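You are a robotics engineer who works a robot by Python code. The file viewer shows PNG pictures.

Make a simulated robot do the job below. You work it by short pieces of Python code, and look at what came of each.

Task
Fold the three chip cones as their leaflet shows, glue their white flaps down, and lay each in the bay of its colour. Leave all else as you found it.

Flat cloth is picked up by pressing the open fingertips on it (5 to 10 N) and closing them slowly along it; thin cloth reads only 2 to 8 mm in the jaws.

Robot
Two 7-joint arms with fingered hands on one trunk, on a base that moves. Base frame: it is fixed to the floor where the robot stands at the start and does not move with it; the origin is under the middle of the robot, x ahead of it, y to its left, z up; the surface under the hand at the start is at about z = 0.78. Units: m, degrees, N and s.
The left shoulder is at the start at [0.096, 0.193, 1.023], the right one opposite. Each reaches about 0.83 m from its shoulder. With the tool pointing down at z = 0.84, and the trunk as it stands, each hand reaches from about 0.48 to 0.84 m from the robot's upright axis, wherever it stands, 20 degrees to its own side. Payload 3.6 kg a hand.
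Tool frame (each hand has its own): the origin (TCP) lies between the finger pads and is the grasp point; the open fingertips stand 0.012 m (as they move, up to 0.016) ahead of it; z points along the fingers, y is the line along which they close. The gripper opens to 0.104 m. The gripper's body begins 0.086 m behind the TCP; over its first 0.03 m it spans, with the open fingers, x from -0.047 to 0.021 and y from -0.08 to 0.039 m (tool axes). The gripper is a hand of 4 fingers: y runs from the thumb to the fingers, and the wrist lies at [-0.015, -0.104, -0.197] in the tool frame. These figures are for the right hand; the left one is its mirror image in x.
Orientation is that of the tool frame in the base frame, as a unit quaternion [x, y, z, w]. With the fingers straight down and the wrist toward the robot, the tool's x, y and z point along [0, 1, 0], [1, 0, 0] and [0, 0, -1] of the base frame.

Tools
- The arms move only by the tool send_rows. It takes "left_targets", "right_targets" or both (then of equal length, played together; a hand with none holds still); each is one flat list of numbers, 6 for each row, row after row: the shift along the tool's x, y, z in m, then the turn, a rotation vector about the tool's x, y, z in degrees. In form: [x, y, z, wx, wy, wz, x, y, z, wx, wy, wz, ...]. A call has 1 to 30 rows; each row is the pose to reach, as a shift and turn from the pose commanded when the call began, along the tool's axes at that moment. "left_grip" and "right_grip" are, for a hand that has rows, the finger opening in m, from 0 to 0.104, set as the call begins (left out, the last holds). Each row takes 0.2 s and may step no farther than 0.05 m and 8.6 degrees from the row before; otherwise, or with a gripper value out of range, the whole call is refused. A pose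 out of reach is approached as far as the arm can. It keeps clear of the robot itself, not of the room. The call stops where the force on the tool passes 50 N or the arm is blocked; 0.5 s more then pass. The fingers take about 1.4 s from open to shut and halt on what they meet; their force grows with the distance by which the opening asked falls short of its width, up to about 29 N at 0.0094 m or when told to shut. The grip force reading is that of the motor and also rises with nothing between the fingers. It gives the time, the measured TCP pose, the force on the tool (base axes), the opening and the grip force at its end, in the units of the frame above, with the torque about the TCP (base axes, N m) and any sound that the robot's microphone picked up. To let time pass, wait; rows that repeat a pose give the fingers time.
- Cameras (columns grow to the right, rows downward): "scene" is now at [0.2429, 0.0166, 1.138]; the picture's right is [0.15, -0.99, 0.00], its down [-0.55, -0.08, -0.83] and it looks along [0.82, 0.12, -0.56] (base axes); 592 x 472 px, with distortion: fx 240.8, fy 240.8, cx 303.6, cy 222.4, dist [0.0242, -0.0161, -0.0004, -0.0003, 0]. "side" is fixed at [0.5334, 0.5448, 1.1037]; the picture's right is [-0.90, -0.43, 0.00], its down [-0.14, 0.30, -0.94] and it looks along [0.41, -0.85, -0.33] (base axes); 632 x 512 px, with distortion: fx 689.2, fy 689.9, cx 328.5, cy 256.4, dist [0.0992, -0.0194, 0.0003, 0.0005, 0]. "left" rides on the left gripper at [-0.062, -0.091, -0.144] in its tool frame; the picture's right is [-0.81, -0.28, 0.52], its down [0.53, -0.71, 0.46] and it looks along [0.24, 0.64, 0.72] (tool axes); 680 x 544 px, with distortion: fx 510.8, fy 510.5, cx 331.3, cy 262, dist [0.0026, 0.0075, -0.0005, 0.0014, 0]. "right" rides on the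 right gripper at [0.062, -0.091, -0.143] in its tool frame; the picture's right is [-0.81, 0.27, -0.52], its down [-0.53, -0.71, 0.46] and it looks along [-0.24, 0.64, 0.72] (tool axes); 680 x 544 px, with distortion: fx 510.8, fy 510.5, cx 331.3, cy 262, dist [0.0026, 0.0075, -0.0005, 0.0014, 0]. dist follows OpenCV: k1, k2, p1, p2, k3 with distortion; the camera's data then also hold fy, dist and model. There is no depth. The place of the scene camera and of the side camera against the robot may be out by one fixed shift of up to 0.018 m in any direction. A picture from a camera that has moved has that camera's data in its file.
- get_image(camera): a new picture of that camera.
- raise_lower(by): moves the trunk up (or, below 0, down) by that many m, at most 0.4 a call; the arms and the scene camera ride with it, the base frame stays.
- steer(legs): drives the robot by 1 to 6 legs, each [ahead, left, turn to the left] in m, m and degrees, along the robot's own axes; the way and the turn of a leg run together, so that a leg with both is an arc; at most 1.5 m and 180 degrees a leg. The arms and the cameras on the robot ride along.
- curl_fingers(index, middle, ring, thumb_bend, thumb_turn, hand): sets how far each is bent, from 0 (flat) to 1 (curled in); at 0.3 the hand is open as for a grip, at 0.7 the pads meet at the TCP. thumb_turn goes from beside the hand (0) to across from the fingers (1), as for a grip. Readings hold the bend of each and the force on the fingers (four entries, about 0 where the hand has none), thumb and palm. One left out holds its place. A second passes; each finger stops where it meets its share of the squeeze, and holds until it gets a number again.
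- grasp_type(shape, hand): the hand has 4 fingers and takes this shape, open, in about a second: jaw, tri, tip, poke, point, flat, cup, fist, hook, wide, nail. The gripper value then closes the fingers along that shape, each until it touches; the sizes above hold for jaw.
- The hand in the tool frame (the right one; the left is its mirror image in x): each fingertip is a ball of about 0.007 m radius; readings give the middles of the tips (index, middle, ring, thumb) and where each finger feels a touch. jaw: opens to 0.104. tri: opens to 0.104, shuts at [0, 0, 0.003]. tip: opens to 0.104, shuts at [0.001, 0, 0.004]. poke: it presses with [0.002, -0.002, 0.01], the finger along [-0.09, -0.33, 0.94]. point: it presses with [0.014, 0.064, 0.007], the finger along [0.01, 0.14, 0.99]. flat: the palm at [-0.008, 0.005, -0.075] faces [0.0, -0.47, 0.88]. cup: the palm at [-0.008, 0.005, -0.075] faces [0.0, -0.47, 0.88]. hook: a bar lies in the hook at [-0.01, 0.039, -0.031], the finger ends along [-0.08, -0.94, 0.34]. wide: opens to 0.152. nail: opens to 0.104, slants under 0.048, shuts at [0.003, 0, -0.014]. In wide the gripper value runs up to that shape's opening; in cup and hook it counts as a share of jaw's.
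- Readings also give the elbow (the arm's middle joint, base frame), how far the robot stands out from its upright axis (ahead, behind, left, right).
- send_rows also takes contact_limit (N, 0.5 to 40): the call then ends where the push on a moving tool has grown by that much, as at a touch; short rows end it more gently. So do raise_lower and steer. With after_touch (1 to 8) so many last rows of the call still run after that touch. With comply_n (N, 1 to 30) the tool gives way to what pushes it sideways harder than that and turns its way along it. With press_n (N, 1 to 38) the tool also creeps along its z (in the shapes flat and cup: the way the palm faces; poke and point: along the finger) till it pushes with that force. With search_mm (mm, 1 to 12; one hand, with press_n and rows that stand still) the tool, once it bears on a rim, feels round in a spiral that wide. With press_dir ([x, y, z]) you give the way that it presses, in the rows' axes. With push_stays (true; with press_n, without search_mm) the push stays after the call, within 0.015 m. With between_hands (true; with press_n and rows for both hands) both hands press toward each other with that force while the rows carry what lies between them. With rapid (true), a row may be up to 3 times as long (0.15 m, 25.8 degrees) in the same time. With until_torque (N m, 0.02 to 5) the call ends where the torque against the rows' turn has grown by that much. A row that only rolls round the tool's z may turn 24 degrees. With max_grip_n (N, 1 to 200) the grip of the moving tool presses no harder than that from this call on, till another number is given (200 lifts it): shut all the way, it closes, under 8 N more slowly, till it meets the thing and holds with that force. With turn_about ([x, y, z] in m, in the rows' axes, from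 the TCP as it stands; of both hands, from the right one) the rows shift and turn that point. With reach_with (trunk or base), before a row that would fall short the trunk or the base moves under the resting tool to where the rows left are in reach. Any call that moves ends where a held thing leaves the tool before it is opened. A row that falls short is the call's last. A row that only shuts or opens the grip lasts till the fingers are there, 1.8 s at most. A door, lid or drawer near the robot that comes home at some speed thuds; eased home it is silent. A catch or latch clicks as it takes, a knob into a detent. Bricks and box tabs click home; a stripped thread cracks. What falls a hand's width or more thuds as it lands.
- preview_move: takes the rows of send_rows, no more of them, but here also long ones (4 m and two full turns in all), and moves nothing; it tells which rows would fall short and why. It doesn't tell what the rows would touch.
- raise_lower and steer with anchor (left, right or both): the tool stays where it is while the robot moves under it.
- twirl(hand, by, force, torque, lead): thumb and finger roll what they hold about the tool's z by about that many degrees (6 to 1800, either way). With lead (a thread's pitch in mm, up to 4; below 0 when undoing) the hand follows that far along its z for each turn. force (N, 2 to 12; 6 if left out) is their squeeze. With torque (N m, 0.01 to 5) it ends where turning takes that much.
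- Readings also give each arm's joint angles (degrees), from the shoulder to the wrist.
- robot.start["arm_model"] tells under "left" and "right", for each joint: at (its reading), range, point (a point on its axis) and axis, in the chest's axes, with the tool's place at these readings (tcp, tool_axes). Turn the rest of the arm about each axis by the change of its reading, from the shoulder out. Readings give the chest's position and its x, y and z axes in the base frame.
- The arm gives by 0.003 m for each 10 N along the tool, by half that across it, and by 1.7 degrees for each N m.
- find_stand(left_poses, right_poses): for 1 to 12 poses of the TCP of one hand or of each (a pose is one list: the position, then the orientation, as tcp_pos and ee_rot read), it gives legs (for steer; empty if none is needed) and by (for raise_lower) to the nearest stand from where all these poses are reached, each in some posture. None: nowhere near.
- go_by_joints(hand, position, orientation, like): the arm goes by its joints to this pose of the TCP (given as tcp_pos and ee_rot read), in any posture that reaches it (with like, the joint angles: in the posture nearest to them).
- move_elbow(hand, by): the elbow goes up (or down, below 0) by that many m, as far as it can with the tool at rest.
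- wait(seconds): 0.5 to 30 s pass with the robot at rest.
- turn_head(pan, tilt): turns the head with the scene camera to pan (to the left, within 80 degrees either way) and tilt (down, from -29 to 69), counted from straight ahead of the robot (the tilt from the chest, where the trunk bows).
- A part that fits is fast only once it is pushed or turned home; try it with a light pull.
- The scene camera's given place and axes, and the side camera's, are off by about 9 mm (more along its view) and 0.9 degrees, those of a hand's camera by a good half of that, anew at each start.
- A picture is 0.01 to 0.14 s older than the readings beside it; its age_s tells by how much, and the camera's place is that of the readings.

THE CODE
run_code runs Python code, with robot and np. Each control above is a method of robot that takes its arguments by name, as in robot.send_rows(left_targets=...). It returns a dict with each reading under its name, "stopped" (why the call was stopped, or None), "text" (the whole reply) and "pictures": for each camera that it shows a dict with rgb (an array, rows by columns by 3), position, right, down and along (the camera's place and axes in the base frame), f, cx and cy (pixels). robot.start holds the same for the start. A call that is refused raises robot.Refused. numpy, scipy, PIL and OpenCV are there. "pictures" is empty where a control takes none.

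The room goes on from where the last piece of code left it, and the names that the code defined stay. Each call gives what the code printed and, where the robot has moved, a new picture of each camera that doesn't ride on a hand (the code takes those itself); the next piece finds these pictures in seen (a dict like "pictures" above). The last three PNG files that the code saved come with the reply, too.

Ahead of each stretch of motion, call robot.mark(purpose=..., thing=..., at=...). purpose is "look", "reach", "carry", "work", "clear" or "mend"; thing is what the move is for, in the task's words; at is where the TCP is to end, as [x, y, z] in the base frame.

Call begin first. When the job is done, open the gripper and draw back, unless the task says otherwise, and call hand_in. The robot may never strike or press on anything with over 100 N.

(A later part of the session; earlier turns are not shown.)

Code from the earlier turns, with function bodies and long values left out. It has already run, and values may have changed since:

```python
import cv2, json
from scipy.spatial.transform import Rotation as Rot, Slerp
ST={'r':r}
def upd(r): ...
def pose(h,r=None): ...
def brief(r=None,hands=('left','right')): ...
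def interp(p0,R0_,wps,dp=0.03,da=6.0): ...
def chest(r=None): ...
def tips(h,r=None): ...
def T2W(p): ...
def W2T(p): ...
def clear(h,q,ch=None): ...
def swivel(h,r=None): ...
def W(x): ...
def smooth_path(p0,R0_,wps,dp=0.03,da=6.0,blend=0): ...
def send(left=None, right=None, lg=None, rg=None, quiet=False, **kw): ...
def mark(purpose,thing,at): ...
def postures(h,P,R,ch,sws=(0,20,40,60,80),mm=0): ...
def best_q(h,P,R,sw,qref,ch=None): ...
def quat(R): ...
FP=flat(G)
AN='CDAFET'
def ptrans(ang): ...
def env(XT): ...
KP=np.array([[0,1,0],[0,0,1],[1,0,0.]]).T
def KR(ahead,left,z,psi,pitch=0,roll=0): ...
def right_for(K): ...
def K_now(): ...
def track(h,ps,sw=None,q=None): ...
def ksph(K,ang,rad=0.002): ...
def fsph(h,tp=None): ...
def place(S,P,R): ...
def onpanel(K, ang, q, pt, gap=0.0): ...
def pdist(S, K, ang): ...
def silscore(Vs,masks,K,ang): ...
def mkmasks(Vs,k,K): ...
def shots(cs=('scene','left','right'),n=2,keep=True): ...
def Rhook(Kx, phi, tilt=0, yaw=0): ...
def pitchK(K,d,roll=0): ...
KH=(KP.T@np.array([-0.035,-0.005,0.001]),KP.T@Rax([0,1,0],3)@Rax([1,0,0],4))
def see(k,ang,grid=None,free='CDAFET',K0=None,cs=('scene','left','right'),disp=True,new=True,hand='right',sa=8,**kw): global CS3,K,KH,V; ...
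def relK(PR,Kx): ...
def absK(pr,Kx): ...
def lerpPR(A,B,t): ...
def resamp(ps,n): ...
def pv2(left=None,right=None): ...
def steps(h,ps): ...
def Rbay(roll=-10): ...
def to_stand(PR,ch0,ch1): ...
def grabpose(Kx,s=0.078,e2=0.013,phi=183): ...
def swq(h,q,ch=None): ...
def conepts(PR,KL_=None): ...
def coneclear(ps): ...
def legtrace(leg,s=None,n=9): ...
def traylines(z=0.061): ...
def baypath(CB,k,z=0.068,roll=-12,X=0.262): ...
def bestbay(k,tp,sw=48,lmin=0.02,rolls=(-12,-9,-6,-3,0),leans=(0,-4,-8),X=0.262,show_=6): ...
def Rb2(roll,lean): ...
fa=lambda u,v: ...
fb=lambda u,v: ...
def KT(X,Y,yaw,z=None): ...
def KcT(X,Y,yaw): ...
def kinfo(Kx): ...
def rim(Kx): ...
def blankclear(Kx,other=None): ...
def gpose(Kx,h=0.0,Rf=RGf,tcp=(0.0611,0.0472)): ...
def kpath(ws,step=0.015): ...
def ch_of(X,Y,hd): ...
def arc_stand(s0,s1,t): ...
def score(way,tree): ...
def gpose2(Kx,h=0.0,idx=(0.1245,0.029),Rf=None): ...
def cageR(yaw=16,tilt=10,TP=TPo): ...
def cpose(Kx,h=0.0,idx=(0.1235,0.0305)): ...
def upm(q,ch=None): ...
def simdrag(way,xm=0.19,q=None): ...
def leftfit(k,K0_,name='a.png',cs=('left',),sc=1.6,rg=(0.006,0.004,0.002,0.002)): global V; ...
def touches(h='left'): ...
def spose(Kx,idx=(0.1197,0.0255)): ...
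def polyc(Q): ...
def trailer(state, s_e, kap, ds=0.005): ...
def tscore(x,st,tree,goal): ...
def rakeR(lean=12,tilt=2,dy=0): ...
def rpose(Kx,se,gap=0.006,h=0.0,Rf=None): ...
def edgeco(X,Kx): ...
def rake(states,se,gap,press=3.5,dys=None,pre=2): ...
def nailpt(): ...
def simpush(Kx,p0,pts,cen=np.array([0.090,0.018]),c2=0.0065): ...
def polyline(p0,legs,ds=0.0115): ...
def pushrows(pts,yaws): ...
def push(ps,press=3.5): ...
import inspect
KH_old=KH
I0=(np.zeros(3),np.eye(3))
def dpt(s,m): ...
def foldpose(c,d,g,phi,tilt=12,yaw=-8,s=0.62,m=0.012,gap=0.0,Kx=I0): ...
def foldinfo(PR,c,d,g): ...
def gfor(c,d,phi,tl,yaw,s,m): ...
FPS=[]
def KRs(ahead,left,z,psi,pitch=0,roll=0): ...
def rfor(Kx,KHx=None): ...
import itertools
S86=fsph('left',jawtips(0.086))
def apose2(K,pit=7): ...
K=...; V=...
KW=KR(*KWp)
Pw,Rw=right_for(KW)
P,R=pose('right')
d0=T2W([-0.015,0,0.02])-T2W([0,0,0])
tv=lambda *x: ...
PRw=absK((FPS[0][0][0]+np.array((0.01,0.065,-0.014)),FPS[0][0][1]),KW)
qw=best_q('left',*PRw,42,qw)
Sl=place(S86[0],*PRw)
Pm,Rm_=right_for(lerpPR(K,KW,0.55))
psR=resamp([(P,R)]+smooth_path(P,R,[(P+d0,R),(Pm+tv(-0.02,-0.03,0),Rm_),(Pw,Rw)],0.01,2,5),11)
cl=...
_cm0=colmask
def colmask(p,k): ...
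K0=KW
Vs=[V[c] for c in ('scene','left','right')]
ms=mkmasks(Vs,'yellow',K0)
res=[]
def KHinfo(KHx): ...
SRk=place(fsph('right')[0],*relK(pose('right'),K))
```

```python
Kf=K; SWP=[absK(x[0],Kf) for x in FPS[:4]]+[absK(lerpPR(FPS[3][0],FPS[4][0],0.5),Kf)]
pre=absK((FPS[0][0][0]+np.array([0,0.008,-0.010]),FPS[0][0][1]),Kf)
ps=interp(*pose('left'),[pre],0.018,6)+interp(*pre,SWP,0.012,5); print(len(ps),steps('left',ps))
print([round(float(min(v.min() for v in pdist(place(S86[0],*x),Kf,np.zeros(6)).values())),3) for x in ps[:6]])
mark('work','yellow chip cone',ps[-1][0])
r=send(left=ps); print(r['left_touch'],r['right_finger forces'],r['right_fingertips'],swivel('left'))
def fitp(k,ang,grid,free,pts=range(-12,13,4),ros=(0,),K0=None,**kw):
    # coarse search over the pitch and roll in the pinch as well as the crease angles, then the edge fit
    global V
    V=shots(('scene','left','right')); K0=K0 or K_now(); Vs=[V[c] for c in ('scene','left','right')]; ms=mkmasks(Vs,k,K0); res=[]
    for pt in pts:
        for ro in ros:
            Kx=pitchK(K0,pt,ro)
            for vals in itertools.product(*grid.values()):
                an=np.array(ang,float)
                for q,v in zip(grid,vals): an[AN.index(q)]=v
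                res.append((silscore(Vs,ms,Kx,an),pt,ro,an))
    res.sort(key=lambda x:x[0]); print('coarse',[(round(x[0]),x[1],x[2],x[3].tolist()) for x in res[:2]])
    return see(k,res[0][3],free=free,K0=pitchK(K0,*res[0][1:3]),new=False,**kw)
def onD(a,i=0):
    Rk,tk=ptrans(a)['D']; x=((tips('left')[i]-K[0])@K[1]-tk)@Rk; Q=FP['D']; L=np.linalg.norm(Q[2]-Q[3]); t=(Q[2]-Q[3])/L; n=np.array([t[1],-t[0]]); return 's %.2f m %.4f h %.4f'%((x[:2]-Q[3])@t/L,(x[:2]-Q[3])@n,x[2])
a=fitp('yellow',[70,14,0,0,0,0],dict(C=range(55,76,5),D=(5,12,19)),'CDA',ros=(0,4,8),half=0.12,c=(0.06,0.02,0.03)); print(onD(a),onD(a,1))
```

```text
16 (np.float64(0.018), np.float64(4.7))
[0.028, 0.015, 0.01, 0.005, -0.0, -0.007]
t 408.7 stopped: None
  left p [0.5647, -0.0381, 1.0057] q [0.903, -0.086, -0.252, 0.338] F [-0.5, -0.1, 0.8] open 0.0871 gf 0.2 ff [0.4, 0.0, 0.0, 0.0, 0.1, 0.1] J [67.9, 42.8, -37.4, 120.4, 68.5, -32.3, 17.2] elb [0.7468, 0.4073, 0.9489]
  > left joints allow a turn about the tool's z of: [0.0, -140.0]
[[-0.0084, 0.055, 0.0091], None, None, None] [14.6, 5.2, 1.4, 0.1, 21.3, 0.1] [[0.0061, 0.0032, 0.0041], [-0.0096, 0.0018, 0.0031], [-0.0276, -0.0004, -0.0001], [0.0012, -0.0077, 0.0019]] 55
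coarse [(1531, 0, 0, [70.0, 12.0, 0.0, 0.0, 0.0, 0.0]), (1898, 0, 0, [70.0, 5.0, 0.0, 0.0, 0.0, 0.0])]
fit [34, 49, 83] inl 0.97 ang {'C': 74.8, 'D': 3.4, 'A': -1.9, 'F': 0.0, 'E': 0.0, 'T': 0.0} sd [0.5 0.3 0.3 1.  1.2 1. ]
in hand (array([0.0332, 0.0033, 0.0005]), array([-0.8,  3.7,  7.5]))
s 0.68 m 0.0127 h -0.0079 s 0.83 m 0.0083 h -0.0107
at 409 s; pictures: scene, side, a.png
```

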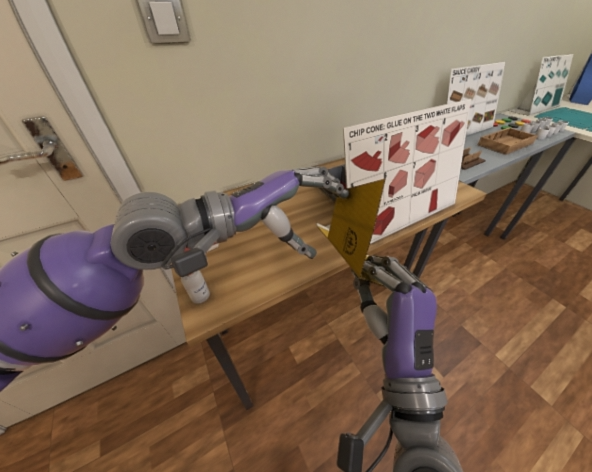

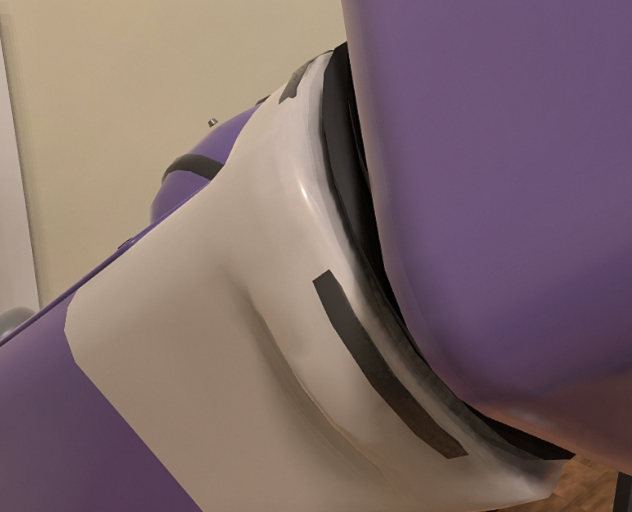

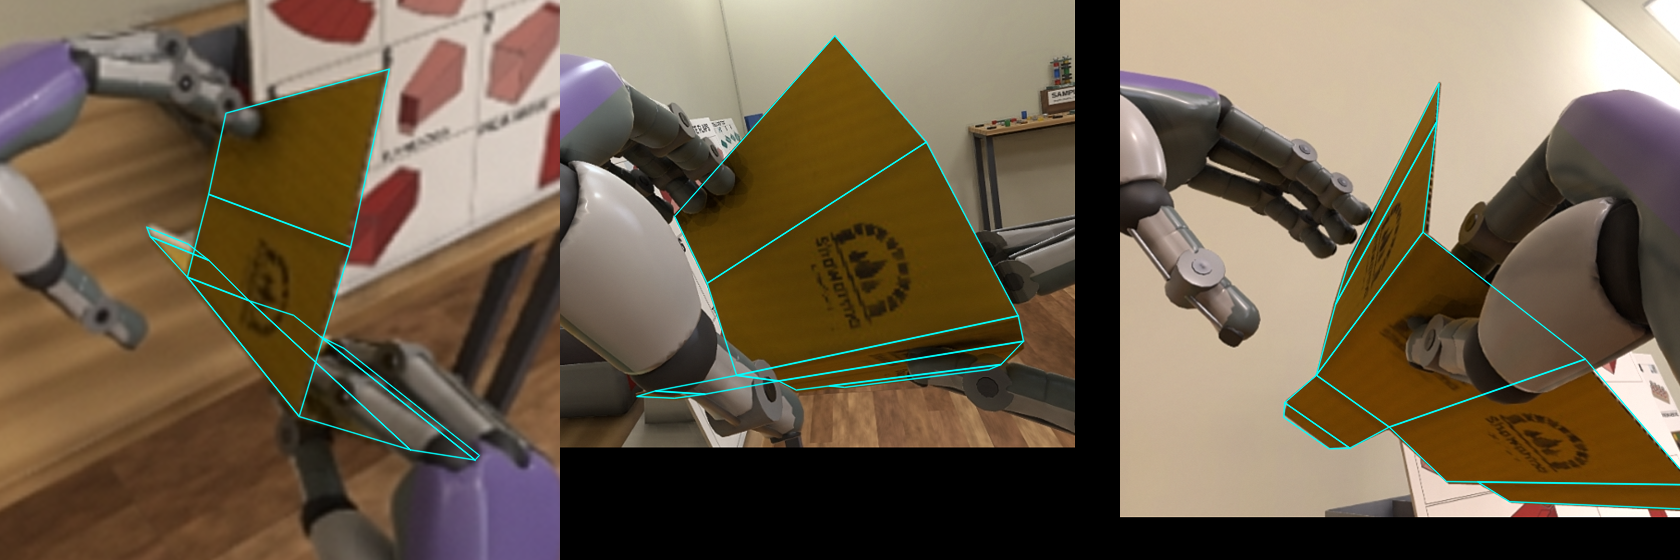

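```python
Kf=K
F2=[(86,8,189,14,0,.0125),(97,16,193,14,0,.012),(106,29,197,14,0,.0115),(108,45,199,14,0,.011)]
wp=[]
for c,d,phi,tl,yaw,m in F2:
    PR=foldpose(c,d,0.086,phi,tl,yaw,0.68,m); wp.append(absK(PR,Kf)); print(c,d,*foldinfo(PR,c,d,0.086))
ps=interp(*pose('left'),wp,0.009,4); print(len(ps))
mark('work','yellow chip cone',ps[-1][0])
r=send(left=ps); print(r['left_touch'],r['right_finger forces'],r['right_fingertips'],swivel('left'))
a=fitp('yellow',[108,45,0,0,0,0],dict(C=range(100,130,5),D=range(10,55,8)),'CDA',pts=(-4,0,4,8),ros=(0,4),half=0.1,c=(0.06,0.0,0.03)); print(onD(a),onD(a,1),((tips('left')-K[0])@K[1]).round(4))
```

```text
86 8 idx 0 link 8 mid 1 ring 7 thumb 19 palm 87 right 43 [93.0, 33.0, 84.0] [75.0, 50.0, -15.0]
97 16 idx -0 link 8 mid 0 ring 6 thumb 7 palm 79 right 32 [91.0, 12.0, 84.0] [73.0, 35.0, -13.0]
106 29 idx 0 link 7 mid -0 ring 4 thumb 8 palm 66 right 26 [89.0, -9.0, 78.0] [72.0, 22.0, -17.0]
108 45 idx -0 link 6 mid -1 ring 2 thumb 14 palm 56 right 24 [87.0, -20.0, 70.0] [70.0, 14.0, -24.0]
9
t 410.9 stopped: None
  left p [0.5318, -0.0688, 0.9702] q [0.935, -0.12, -0.236, 0.235] F [0.1, -0.4, 0.4] open 0.087 gf 0.2 ff [0.0, 0.4, 0.1, 0.0, 0.0, 0.0] J [77.5, 34.4, -45.9, 111.8, 69.1, -44.2, 16.0] elb [0.737, 0.3476, 0.957]
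  > left joints allow a turn about the tool's z of: [180.0, -150.0]
[None, [0.0147, 0.0529, 0.0123], None, None] [15.3, 4.5, 1.9, 0.0, 21.2, 0.0] [[0.0061, 0.0032, 0.0041], [-0.0096, 0.0018, 0.0031], [-0.0276, -0.0004, -0.0001], [0.0012, -0.0077, 0.0019]] 53
coarse [(2044, 4, 0, [120.0, 10.0, 0.0, 0.0, 0.0, 0.0]), (2257, 0, 0, [120.0, 10.0, 0.0, 0.0, 0.0, 0.0])]
fit [30, 39, 56] inl 0.95 ang {'C': 126.7, 'D': 1.6, 'A': -5.8, 'F': 0.0, 'E': 0.0, 'T': 0.0} sd [0.6 0.4 0.3 1.  1.6 1.2]
in hand (array([ 0.0313,  0.0039, -0.0006]), array([-1.4,  6.1,  4.6]))
s 0.65 m 0.0150 h -0.0086 s 0.80 m 0.0109 h -0.0089 [[ 0.0838 -0.019   0.0706]
 [ 0.1014 -0.0187  0.0682]
 [ 0.1168 -0.0135  0.0665]
 [ 0.0708  0.0195 -0.0211]]
at 411 s; pictures: scene, side, a.png
```

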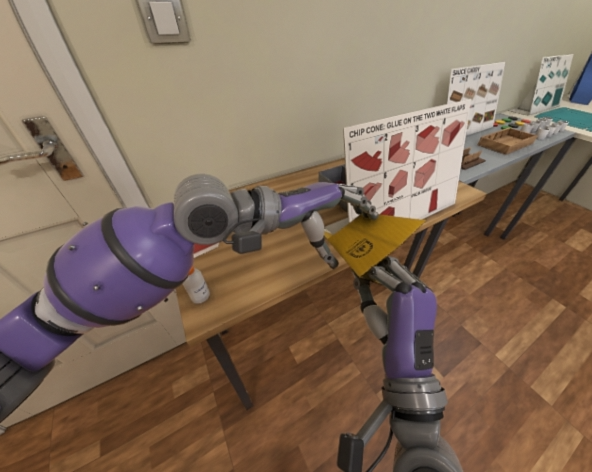

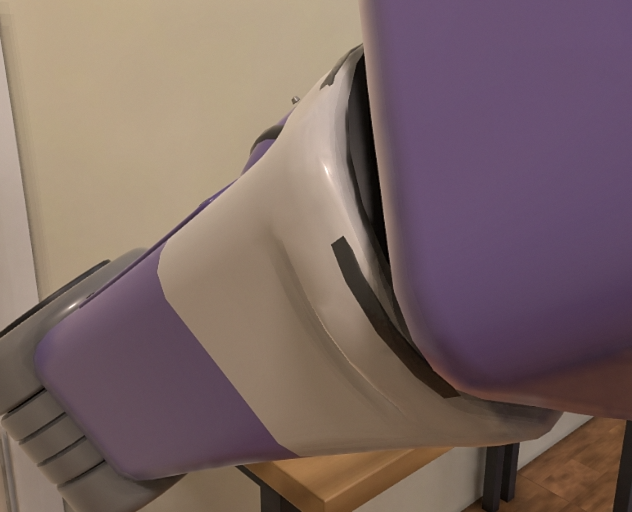

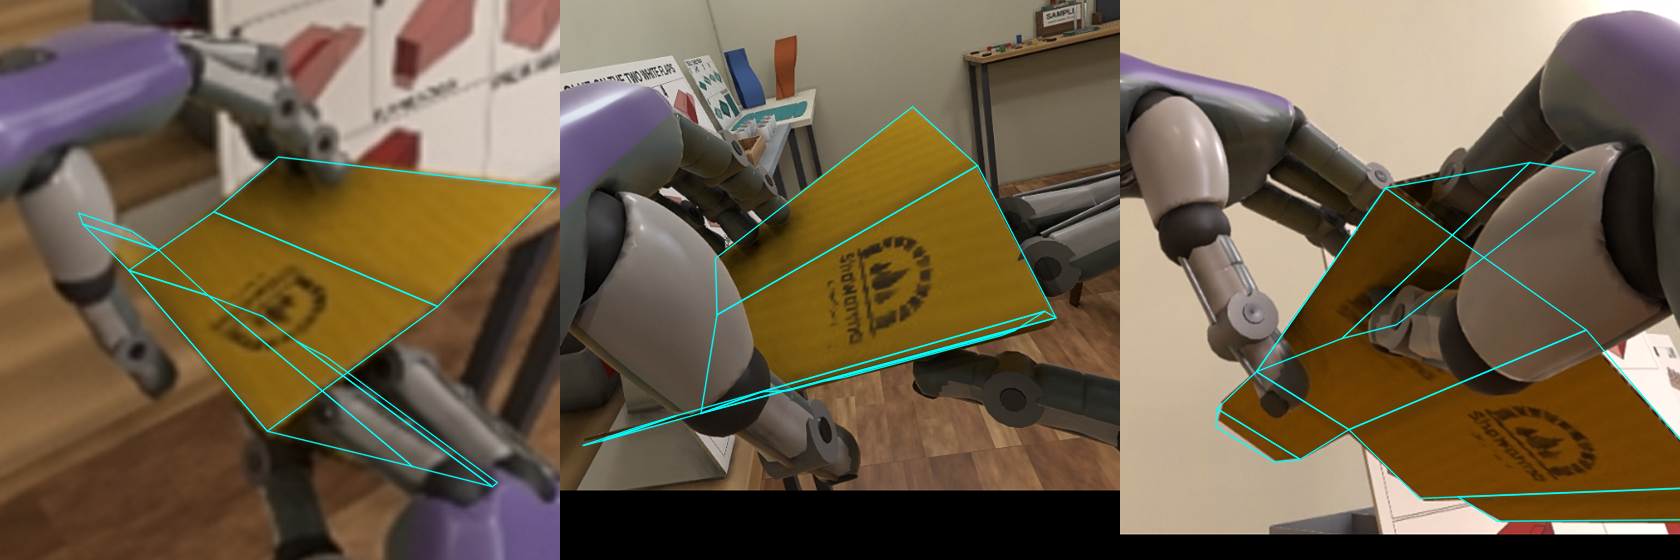

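```python
def fpose2(c,d,the2,tl,yaw,s,m,g=None,Kx=None):
    # index ball on D, thumb under B at e2=the2; gives the pose and the opening
    X=onpanel(I0,[c,d,0,0,0,0],'D',dpt(s,m)); phi=180+np.degrees(np.arctan2(the2-X[1],X[2]+0.0095))
    if g is None: g=gfor(c,d,phi,tl,yaw,s,m)
    R=Rhook(I0,phi,tl,yaw); PR=(X-R@np.array([-0.006,g/2+0.0065,0.0043]),R)
    print(c,d,'phi %.0f g %.3f'%(phi,g),*foldinfo(PR,c,d,g)); return absK(PR,Kx or K),g
Kf=K
A1,g1=fpose2(127,24,0.003,12,2,0.65,0.013); A2,g2=fpose2(123,46,0.0,12,2,0.65,0.012); A3,g3=fpose2(116,66,0.0,12,1,0.65,0.012)
ps=interp(*pose('left'),[A1],0.006,3); print(len(ps)); pv2(left=ps+interp(*A1,[A2,A3],0.006,3))
mark('work','yellow chip cone',A1[0])
r=send(left=ps,lg=float(g1)+0.002,max_grip_n=12); print(r['left_touch'],r['right_finger forces'],r['right_fingertips'])
a=fitp('yellow',[127,24,0,0,0,0],dict(C=range(120,141,5),D=range(0,45,8)),'CDA',pts=(-4,0,4,8),ros=(0,4),half=0.1,c=(0.06,0.0,0.03)); print(onD(a),onD(a,1),((tips('left')-K[0])@K[1]).round(4))
```

```text
127 24 phi 205 g 0.066 idx -2 link 5 mid -3 ring 0 thumb -3 palm 54 right 21 [83.0, -35.0, 63.0] [73.0, 1.0, -9.0]
123 46 phi 209 g 0.061 idx -2 link 5 mid -2 ring 0 thumb -3 palm 49 right 21 [82.0, -39.0, 56.0] [73.0, -2.0, -10.0]
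116 66 phi 209 g 0.055 idx -1 link 4 mid -2 ring 1 thumb -3 palm 46 right 21 [80.0, -36.0, 51.0] [73.0, -2.0, -10.0]
3
every row is in reach
left fingertips at the last pose, as now bent (base frame): [[0.508, -0.123, 0.977], [0.522, -0.128, 0.971], [0.538, -0.133, 0.967], [0.53, -0.033, 0.936]]
t 411.9 stopped: None
  left p [0.5256, -0.0791, 0.9643] q [0.944, -0.12, -0.232, 0.199] F [1.1, 3.5, 0.1] open 0.0671 gf 7.9 ff [1.0, 0.0, 0.1, 0.0, 4.2, 0.0] J [80.9, 31.5, -47.8, 108.4, 69.3, -48.4, 17.0] elb [0.736, 0.3283, 0.9651]
  > left joints allow a turn about the tool's z of: [170.0, -150.0]
[[-0.0058, 0.0334, 0.0094], None, None, [-0.0021, -0.037, -0.016]] [17.9, 6.4, 0.8, 0.0, 20.7, 0.1] [[0.0056, 0.0034, 0.0044], [-0.0096, 0.0018, 0.0031], [-0.0267, -0.0009, -0.0002], [0.0013, -0.0069, 0.0021]]
coarse [(2965, 0, 4, [135.0, 0.0, 0.0, 0.0, 0.0, 0.0]), (3112, 0, 4, [130.0, 8.0, 0.0, 0.0, 0.0, 0.0])]
fit [34, 32, 48] inl 0.97 ang {'C': 127.1, 'D': 7.9, 'A': -2.3, 'F': 0.0, 'E': 0.0, 'T': 0.0} sd [0.5 0.4 0.3 0.9 1.5 1.3]
in hand (array([ 0.0318,  0.0055, -0.    ]), array([-8.2,  3.9,  9.4]))
s 0.74 m 0.0234 h -0.0067 s 0.88 m 0.0189 h -0.0098 [[ 0.0904 -0.0165  0.0587]
 [ 0.1067 -0.0149  0.0591]
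 [ 0.1219 -0.0082  0.0531]
 [ 0.0738  0.0102 -0.0105]]
at 412 s; pictures: scene, side, a.png
```

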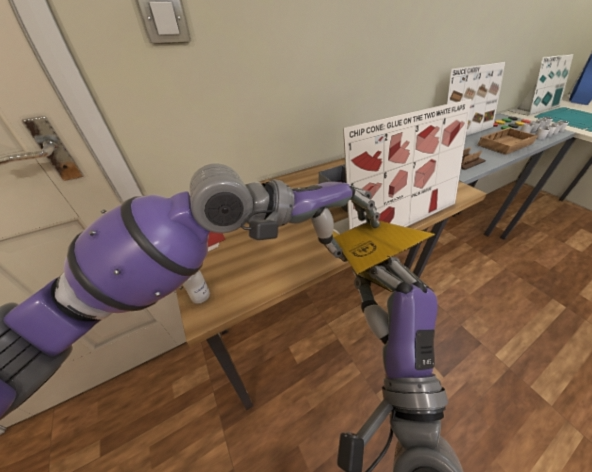

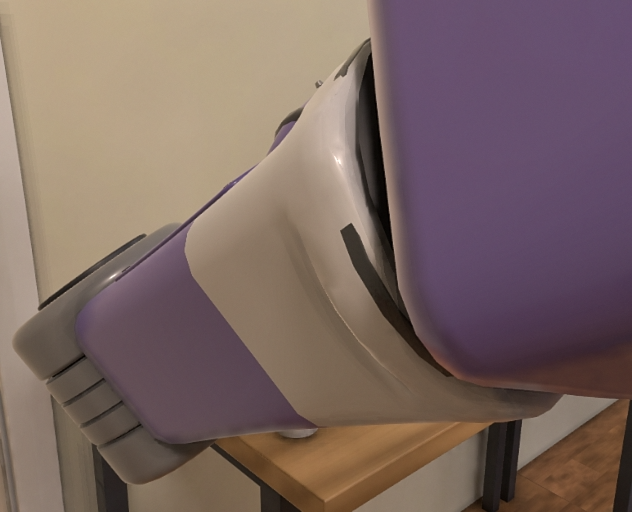

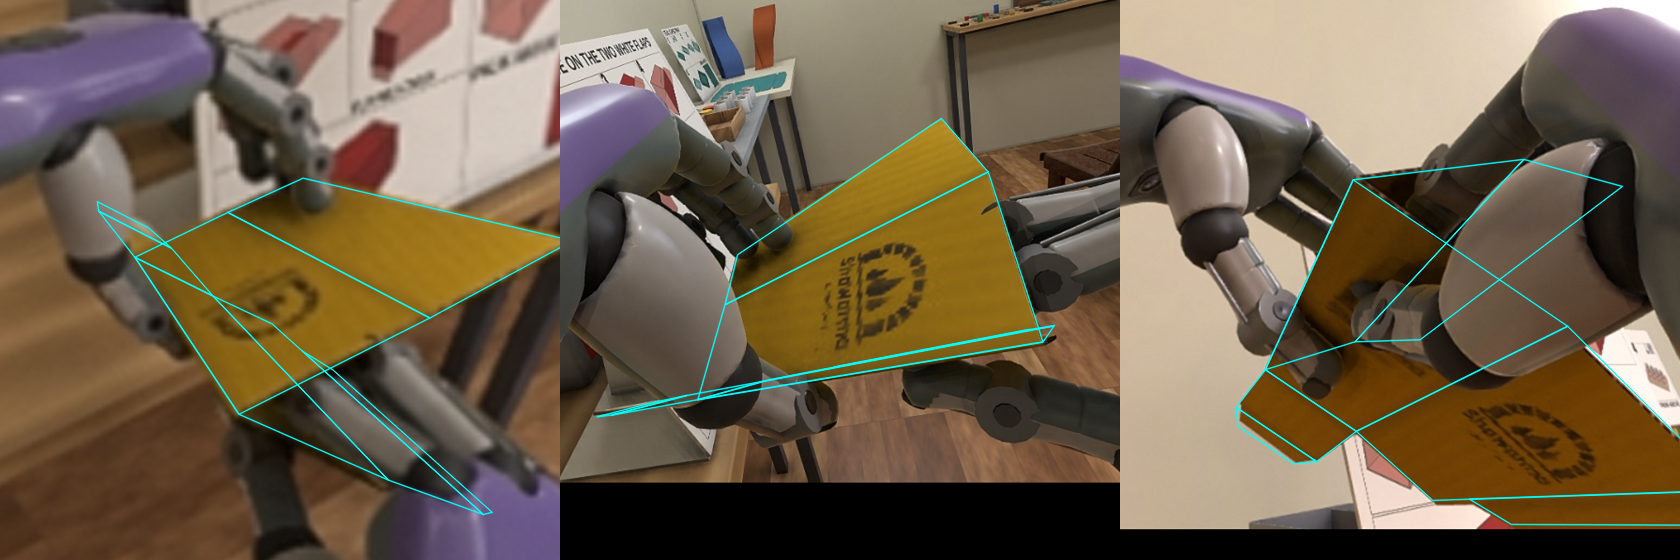

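```python
SRk=place(fsph('right')[0],*relK(pose('right'),K))
def fpose3(c,d,phi,g,s,m,tl=3,yaw=-5,gap=0.0,v=True):
    X=onpanel(I0,[c,d,0,0,0,0],'D',dpt(s,m),gap-0.001); R=Rhook(I0,phi,tl,yaw); PR=(X-R@np.array([-0.006,g/2+0.0065,0.0043]),R)
    if v: print(c,d,*foldinfo(PR,c,d,g),'D-right %.0f'%(1000*pdist(SRk,I0,[c,d,0,0,0,0])['D'].min()))
    return PR
F3=[(122,8,198,0.55,0.016),(124,9,194,0.42,0.011),(127,28,196,0.42,0.010),(127,48,198,0.42,0.010),(123,66,199,0.42,0.010),(113,84,199,0.42,0.010),(99,100,196,0.42,0.010),(83,116,193,0.42,0.010),(67,131,190,0.42,0.010),(53,143,188,0.42,0.010),(41,155,186,0.42,0.010)]
W3=[fpose3(c,d,phi,0.09,s,m) for c,d,phi,s,m in F3]
ps=interp(*pose('left'),[absK(x,K) for x in W3],0.012,5); print(len(ps)); tr=track('left',ps); print([q.round().astype(int).tolist() for q,e in tr[::4]],min(min(clear('left',q).values()) for q,e in tr)); pv2(left=ps)
```

```text
122 8 idx -2 link 6 mid -2 ring 2 thumb 15 palm 58 right 30 [73.0, -19.0, 75.0] [76.0, 14.0, -25.0] D-right 18
124 9 idx -1 link 6 mid -2 ring 2 thumb 11 palm 47 right 17 [60.0, -28.0, 81.0] [63.0, -2.0, -20.0] D-right 16
127 28 idx -1 link 4 mid -1 ring 4 thumb 18 palm 31 right 23 [59.0, -43.0, 69.0] [62.0, -13.0, -32.0] D-right 15
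127 48 idx -1 link 3 mid 1 ring 5 thumb 24 palm 21 right 30 [56.0, -49.0, 55.0] [60.0, -16.0, -45.0] D-right 15
123 66 idx -1 link 1 mid 2 ring 6 thumb 31 palm 20 right 33 [54.0, -48.0, 47.0] [58.0, -13.0, -52.0] D-right 14
113 84 idx -1 link -3 mid 2 ring 5 thumb 37 palm 27 right 29 [53.0, -39.0, 45.0] [57.0, -4.0, -54.0] D-right 12
99 100 idx -0 link -7 mid 2 ring 3 thumb 43 palm 35 right 27 [52.0, -25.0, 48.0] [55.0, 4.0, -53.0] D-right 10
83 116 idx -0 link -9 mid 2 ring 1 thumb 44 palm 38 right 28 [51.0, -10.0, 48.0] [54.0, 15.0, -54.0] D-right 8
67 131 idx -0 link -8 mid 1 ring -1 thumb 48 palm 39 right 26 [50.0, 5.0, 45.0] [52.0, 24.0, -58.0] D-right 3
53 143 idx -0 link -9 mid 1 ring -2 thumb 54 palm 38 right 26 [50.0, 17.0, 40.0] [52.0, 33.0, -64.0] D-right 8
41 155 idx -0 link -9 mid 0 ring -4 thumb 63 palm 38 right 22 [50.0, 26.0, 32.0] [51.0, 38.0, -72.0] D-right 3
19
[[81, 32, -48, 106, 77, -47, 8], [78, 29, -45, 99, 96, -47, -18], [76, 28, -47, 101, 93, -45, -17], [74, 32, -45, 105, 95, -44, -18], [68, 36, -40, 109, 99, -41, -22]] 0.079
every row is in reach
left fingertips at the last pose, as now bent (base frame): [[0.516, -0.04, 0.983], [0.527, -0.053, 0.98], [0.542, -0.06, 0.976], [0.537, 0.006, 0.93]]
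at 412 s; pictures: scene, side
```

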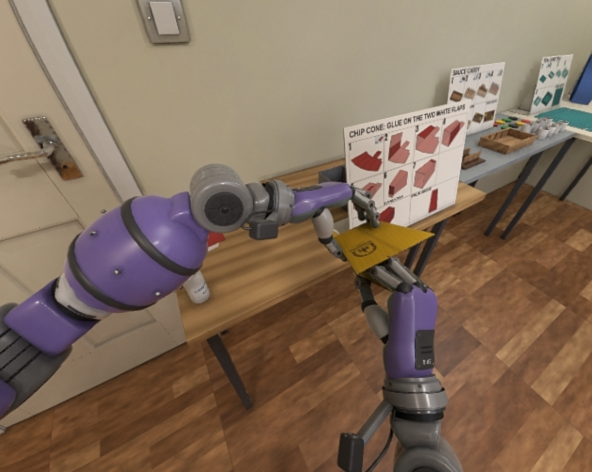

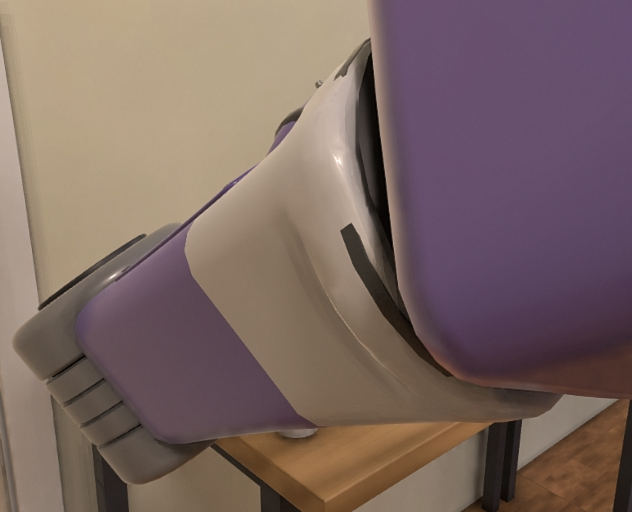

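```python
F3=[(122,8,198,0.55,0.016),(124,9,195,0.42,0.011),(127,28,198,0.42,0.010),(127,48,202,0.42,0.010),(123,66,206,0.42,0.010),(113,84,210,0.42,0.010),(99,100,213,0.42,0.010),(83,116,213,0.42,0.010),(67,131,212,0.42,0.010),(53,143,212,0.42,0.010),(41,155,212,0.42,0.010)]
W3=[fpose3(c,d,phi,0.09,s,m,tl=2,yaw=0) for c,d,phi,s,m in F3]
Kf=K; ps=interp(*pose('left'),[absK(x,Kf) for x in W3[:4]],0.009,4); print(len(ps))
mark('work','yellow chip cone',ps[-1][0])
r=send(left=[pose('left')]+ps,lg=0.09); print(r['left_touch'],r['right_finger forces'],r['right_fingertips'])
a=fitp('yellow',[127,48,0,0,0,0],dict(C=range(120,141,5),D=range(10,65,9)),'CDA',pts=(-4,0,4,8),ros=(-4,0,4),half=0.1,c=(0.05,0.0,0.03)); print(onD(a),onD(a,1),((tips('left')-K[0])@K[1]).round(4))
```

```text
122 8 idx -2 link 6 mid -1 ring 5 thumb 15 palm 59 right 30 [73.0, -19.0, 75.0] [75.0, 14.0, -25.0] D-right 18
124 9 idx -2 link 6 mid -0 ring 5 thumb 10 palm 49 right 15 [60.0, -28.0, 81.0] [63.0, 0.0, -20.0] D-right 16
127 28 idx -1 link 4 mid 0 ring 6 thumb 17 palm 35 right 20 [59.0, -43.0, 69.0] [61.0, -10.0, -31.0] D-right 15
127 48 idx -1 link 3 mid 1 ring 6 thumb 22 palm 28 right 26 [56.0, -49.0, 55.0] [59.0, -9.0, -42.0] D-right 15
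123 66 idx -1 link 2 mid 1 ring 6 thumb 28 palm 30 right 29 [55.0, -48.0, 47.0] [57.0, -1.0, -47.0] D-right 14
113 84 idx -1 link 1 mid 2 ring 6 thumb 32 palm 37 right 29 [53.0, -39.0, 45.0] [56.0, 15.0, -45.0] D-right 12
99 100 idx -1 link 1 mid 2 ring 6 thumb 31 palm 36 right 27 [52.0, -25.0, 48.0] [55.0, 33.0, -40.0] D-right 10
83 116 idx -1 link 1 mid 1 ring 5 thumb 35 palm 35 right 28 [51.0, -10.0, 48.0] [54.0, 48.0, -40.0] D-right 8
67 131 idx -1 link 1 mid 1 ring 4 thumb 46 palm 34 right 26 [50.0, 5.0, 45.0] [53.0, 62.0, -44.0] D-right 3
53 143 idx -1 link 2 mid 0 ring 3 thumb 57 palm 34 right 26 [50.0, 17.0, 40.0] [53.0, 73.0, -49.0] D-right 8
41 155 idx -1 link 2 mid -0 ring 2 thumb 69 palm 34 right 22 [50.0, 26.0, 32.0] [53.0, 82.0, -57.0] D-right 3
10
t 415.2 stopped: None
  left p [0.4943, -0.069, 0.9423] q [0.919, -0.253, -0.215, 0.211] F [0.3, -0.5, 0.7] open 0.0912 gf 0.0 ff [0.8, 0.1, 0.1, 0.0, 0.6, 0.0] J [79.3, 29.3, -49.5, 104.3, 83.4, -47.2, -8.1] elb [0.7257, 0.3194, 0.9533]
  > left joints allow a turn about the tool's z of: [160.0, -170.0]
[[-0.0063, 0.0463, 0.0062], None, None, [-0.0048, -0.0319, -0.0466]] [17.8, 4.8, 1.8, 0.0, 22.8, 0.1] [[0.0056, 0.0034, 0.0044], [-0.0096, 0.0019, 0.0021], [-0.028, -0.0016, -0.0012], [0.0013, -0.0069, 0.0021]]
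coarse [(2372, 4, 0, [130.0, 46.0, 0.0, 0.0, 0.0, 0.0]), (2415, 4, 0, [130.0, 37.0, 0.0, 0.0, 0.0, 0.0])]
fit [16, 49, 32] inl 0.9 ang {'C': 129.8, 'D': 40.3, 'A': 2.8, 'F': 0.0, 'E': 0.0, 'T': 0.0} sd [0.6 0.5 0.6 1.1 2.7 1.7]
in hand (array([ 0.0324,  0.0053, -0.0002]), array([-7.9,  8. ,  9. ]))
s 0.38 m 0.0098 h -0.0071 s 0.52 m 0.0057 h -0.0103 [[ 0.0529 -0.0507  0.0572]
 [ 0.0693 -0.0504  0.0578]
 [ 0.0851 -0.0473  0.0591]
 [ 0.062  -0.0117 -0.0397]]
at 415 s; pictures: scene, side, a.png
```

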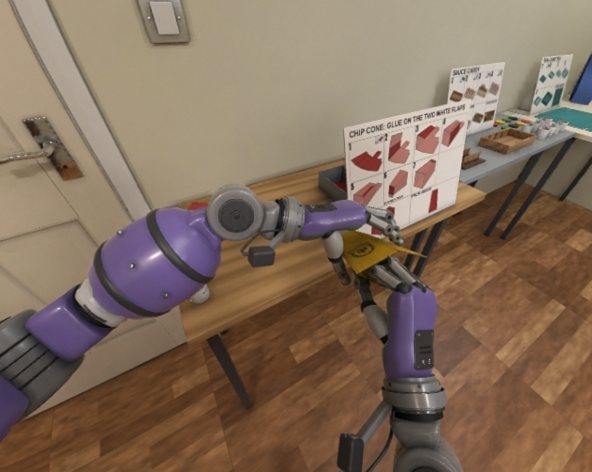

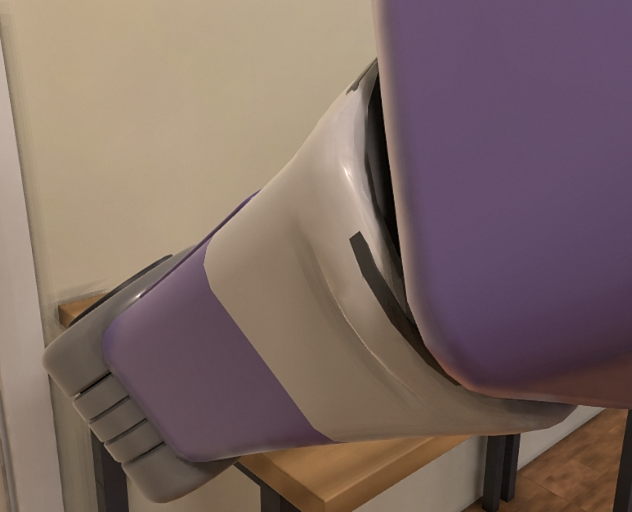

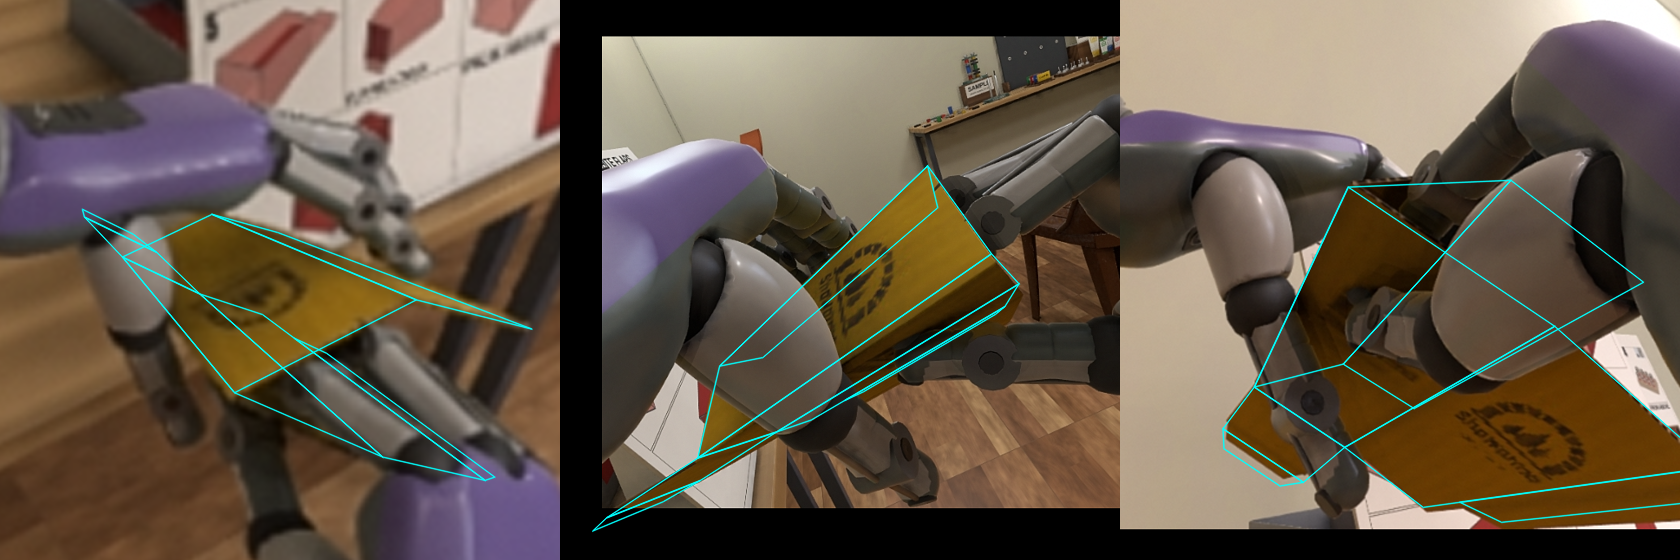

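```python
src=inspect.getsource(fsph).replace("min(0.018,0.7*np.sqrt(max(0,0.112**2-d@d))/2)","min(0.018,0.7*np.sqrt(max(0,0.112**2-d@d))/2)*0.2").replace("(0.016,0.017,0.016,0.013,0.011,0.009,0.0095,0.009,0.008)","(0.017,0.019,0.019,0.018,0.015,0.010,0.0095,0.009,0.008)")
_fsph_old=fsph; exec(src.replace('def fsph','def fsph2')); fsph=fsph2
SRk=place(fsph('right')[0],*relK(pose('right'),K))
print('now',foldinfo(relK(pose('left'),K),a[0],a[1],0.091))
F3=[(128,54,207,0.40,0.010),(123,68,211,0.40,0.010),(113,85,214,0.40,0.010),(99,101,215,0.41,0.010),(83,116,214,0.42,0.010),(67,131,213,0.42,0.010),(53,143,212,0.42,0.010),(41,155,212,0.42,0.010)]
W3=[fpose3(c,d,phi,0.09,s,m,tl=2,yaw=0) for c,d,phi,s,m in F3]
Kf=K; ps=interp(*pose('left'),[absK(x,Kf) for x in W3[:4]],0.009,4); print(len(ps))
mark('work','yellow chip cone',ps[-1][0])
r=send(left=ps); print(r['left_touch'],r['right_finger forces'],r['right_fingertips'])
a=fitp('yellow',[99,101,0,0,0,0],dict(C=range(90,131,8),D=range(55,110,9)),'CDA',pts=(-4,0,4),ros=(-4,0,4),half=0.1,c=(0.05,0.0,0.03)); print(onD(a),onD(a,1),((tips('left')-K[0])@K[1]).round(4))
```

```text
now ('idx -2 link 2 mid 1 ring 7 thumb 5 palm 27 right 16', [52.0, -52.0, 57.0], [62.0, -11.0, -41.0])
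128 54 idx -1 link 3 mid 1 ring 6 thumb 7 palm 30 right 18 [53.0, -52.0, 49.0] [56.0, -3.0, -44.0] D-right 16
123 68 idx -1 link 2 mid 1 ring 6 thumb 12 palm 35 right 21 [52.0, -48.0, 45.0] [55.0, 7.0, -44.0] D-right 15
113 85 idx -1 link 2 mid 2 ring 6 thumb 19 palm 37 right 25 [50.0, -39.0, 45.0] [53.0, 21.0, -42.0] D-right 13
99 101 idx -1 link 1 mid 1 ring 6 thumb 27 palm 36 right 26 [50.0, -25.0, 47.0] [53.0, 36.0, -39.0] D-right 10
83 116 idx -1 link 1 mid 1 ring 5 thumb 35 palm 36 right 28 [51.0, -10.0, 48.0] [54.0, 50.0, -39.0] D-right 10
67 131 idx -1 link 1 mid 1 ring 4 thumb 46 palm 35 right 26 [50.0, 5.0, 45.0] [53.0, 63.0, -43.0] D-right 5
53 143 idx -1 link 2 mid 0 ring 3 thumb 57 palm 34 right 26 [50.0, 17.0, 40.0] [53.0, 73.0, -49.0] D-right 9
41 155 idx -1 link 2 mid -0 ring 2 thumb 67 palm 34 right 21 [50.0, 26.0, 32.0] [53.0, 82.0, -57.0] D-right 6
7
t 417.0 stopped: None
  left p [0.5128, -0.0467, 0.9607] q [0.94, -0.251, -0.209, 0.095] F [0.5, 0.1, 0.5] open 0.0879 gf 0.0 ff [0.9, 0.0, 0.0, 0.0, 0.0, 0.0] J [89.7, 30.9, -52.0, 102.9, 88.0, -60.9, 0.7] elb [0.7454, 0.3028, 1.0003]
  > left joints allow a turn about the tool's z of: [150.0, -180.0]
[[-0.0061, 0.048, 0.0074], None, None, None] [17.1, 4.2, 2.2, 0.0, 23.7, 0.0] [[0.0061, 0.0033, 0.0037], [-0.0107, 0.0021, 0.0034], [-0.0285, 0.001, -0.0001], [0.0012, -0.0078, 0.0013]]
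coarse [(1780, 0, -4, [130.0, 109.0, 0.0, 0.0, 0.0, 0.0]), (1807, 0, -4, [130.0, 100.0, 0.0, 0.0, 0.0, 0.0])]
fit [23, 40, 66] inl 0.91 ang {'C': 130.8, 'D': 95.7, 'A': -2.8, 'F': 0.0, 'E': 0.0, 'T': 0.0} sd [0.6 0.6 0.5 1.1 1.8 1.5]
in hand (array([ 0.0336,  0.0046, -0.0005]), array([-5.6,  7.9,  5.6]))
s 0.45 m 0.0406 h -0.0195 s 0.59 m 0.0379 h -0.0212 [[ 0.0515 -0.0317  0.0463]
 [ 0.0687 -0.0318  0.0454]
 [ 0.0847 -0.0297  0.0464]
 [ 0.0581  0.0353 -0.0355]]
at 417 s; pictures: scene, side, a.png
```

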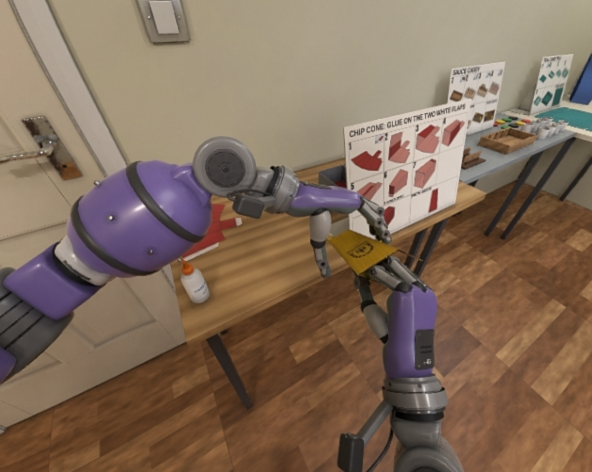

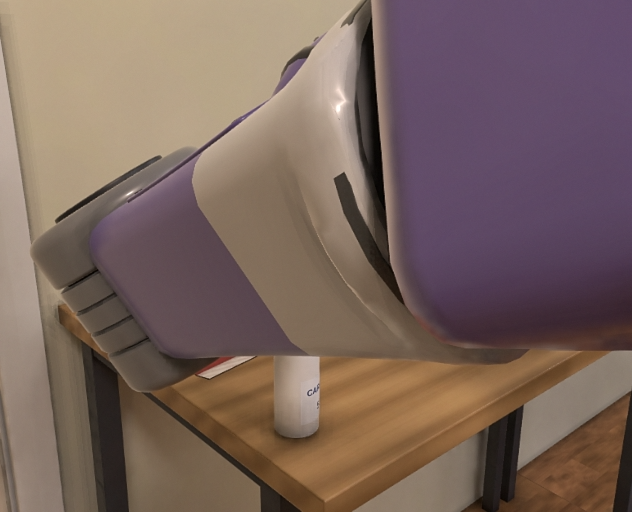

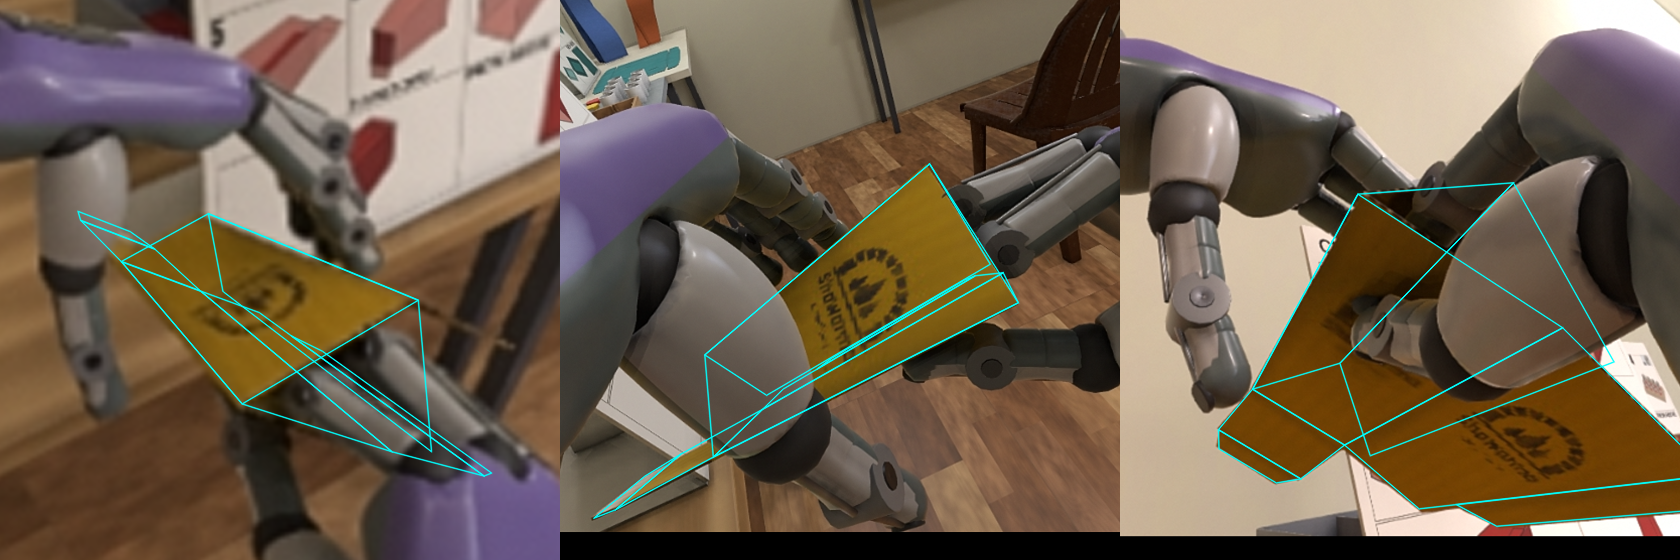

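```python
a=see('yellow',[131,58,0,0,0,0],free='CDA',K0=K,new=False,half=0.1,c=(0.05,0.0,0.03)); print(onD(a),onD(a,1))
SRk=place(fsph('right')[0],*relK(pose('right'),K)); print('C clearance by model now',pdist(SRk,I0,a)['C'].min())
for c in range(130,39,-10): print(c,[round(1000*float(pdist(SRk,I0,[c,d,0,0,0,0])['D'].min())) for d in range(70,171,10)])
F3=[(131,58,218,0.42,0.022),(131,60,222,0.42,0.010),(131,72,226,0.42,0.009),(129,82,228,0.42,0.009),(116,87,225,0.42,0.009),(101,98,221,0.42,0.009),(85,112,218,0.42,0.009),(72,126,216,0.42,0.009),(62,140,216,0.42,0.009),(54,150,216,0.42,0.009),(46,158,216,0.42,0.009)]
W3=[fpose3(c,d,phi,0.09,s,m,tl=2,yaw=0) for c,d,phi,s,m in F3]
ps=interp(*pose('left'),[absK(x,K) for x in W3],0.012,5); print(len(ps)); tr=track('left',ps); print([q.round().astype(int).tolist() for q,e in tr[::4]],min(min(clear('left',q).values()) for q,e in tr)); pv2(left=ps)
```

```text
fit [24, 42, 68] inl 0.91 ang {'C': 130.6, 'D': 58.0, 'A': -2.3, 'F': 0.0, 'E': 0.0, 'T': 0.0} sd [0.6 0.6 0.4 1.1 8.  1.5]
in hand (array([ 0.0336,  0.0046, -0.0004]), array([-5.6,  7.8,  5.9]))
s 0.43 m 0.0317 h -0.0077 s 0.58 m 0.0277 h -0.0096
C clearance by model now -0.0035180574684547166
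130 [8, 4, -1, -6, -9, -7, -1, -6, -8, -4, -8]
120 [17, 11, 5, -2, -9, -7, -3, -9, -4, -4, -8]
110 [27, 20, 12, 3, -6, -8, -4, -9, -3, -6, -4]
100 [35, 30, 21, 11, 0, -9, -4, -8, -2, -9, -1]
90 [43, 38, 31, 20, 9, 1, -3, -9, -2, -9, 0]
80 [48, 45, 38, 30, 20, 10, -1, -6, -2, -9, 0]
70 [53, 51, 46, 37, 27, 16, 6, 0, -2, -7, 1]
60 [57, 56, 52, 45, 34, 23, 14, 7, -1, -4, 3]
50 [60, 59, 57, 51, 42, 32, 22, 13, 3, -1, 4]
40 [63, 63, 60, 56, 48, 39, 28, 17, 7, 3, 6]
131 58 idx -1 link 3 mid 1 ring 6 thumb 17 palm 48 right 24 [52.0, -42.0, 44.0] [55.0, 23.0, -38.0] D-right 12
131 60 idx -1 link 3 mid 1 ring 6 thumb 9 palm 42 right 21 [55.0, -54.0, 40.0] [58.0, 17.0, -37.0] D-right 12
131 72 idx -1 link 2 mid 1 ring 6 thumb 13 palm 39 right 25 [53.0, -53.0, 31.0] [57.0, 23.0, -42.0] D-right 7
129 82 idx -1 link 2 mid 1 ring 5 thumb 17 palm 37 right 23 [52.0, -50.0, 26.0] [56.0, 29.0, -44.0] D-right 3
116 87 idx -1 link 2 mid 1 ring 6 thumb 19 palm 38 right 25 [52.0, -41.0, 39.0] [56.0, 34.0, -35.0] D-right 10
101 98 idx -1 link 2 mid 1 ring 6 thumb 23 palm 37 right 27 [52.0, -28.0, 47.0] [55.0, 41.0, -32.0] D-right 12
85 112 idx -1 link 2 mid 1 ring 6 thumb 32 palm 36 right 30 [51.0, -13.0, 49.0] [54.0, 52.0, -33.0] D-right 13
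72 126 idx -1 link 2 mid 1 ring 5 thumb 42 palm 35 right 27 [50.0, -0.0, 46.0] [53.0, 62.0, -38.0] D-right 8
62 140 idx -1 link 1 mid 0 ring 3 thumb 53 palm 33 right 24 [50.0, 9.0, 40.0] [53.0, 72.0, -45.0] D-right 6
54 150 idx -1 link 1 mid -0 ring 2 thumb 62 palm 32 right 20 [49.0, 16.0, 34.0] [52.0, 79.0, -50.0] D-right 1
46 158 idx -1 link 1 mid -1 ring 1 thumb 70 palm 32 right 17 [49.0, 23.0, 29.0] [52.0, 85.0, -55.0] D-right 1
14
[[89, 30, -53, 104, 84, -59, 4], [94, 28, -56, 100, 86, -67, 4], [90, 34, -51, 107, 87, -61, 4], [87, 40, -48, 112, 89, -59, 3]] 0.117
every row is in reach
left fingertips at the last pose, as now bent (base frame): [[0.514, -0.046, 0.993], [0.528, -0.053, 0.987], [0.543, -0.06, 0.985], [0.561, 0.043, 0.959]]
at 417 s; pictures: scene, side, a.png
```

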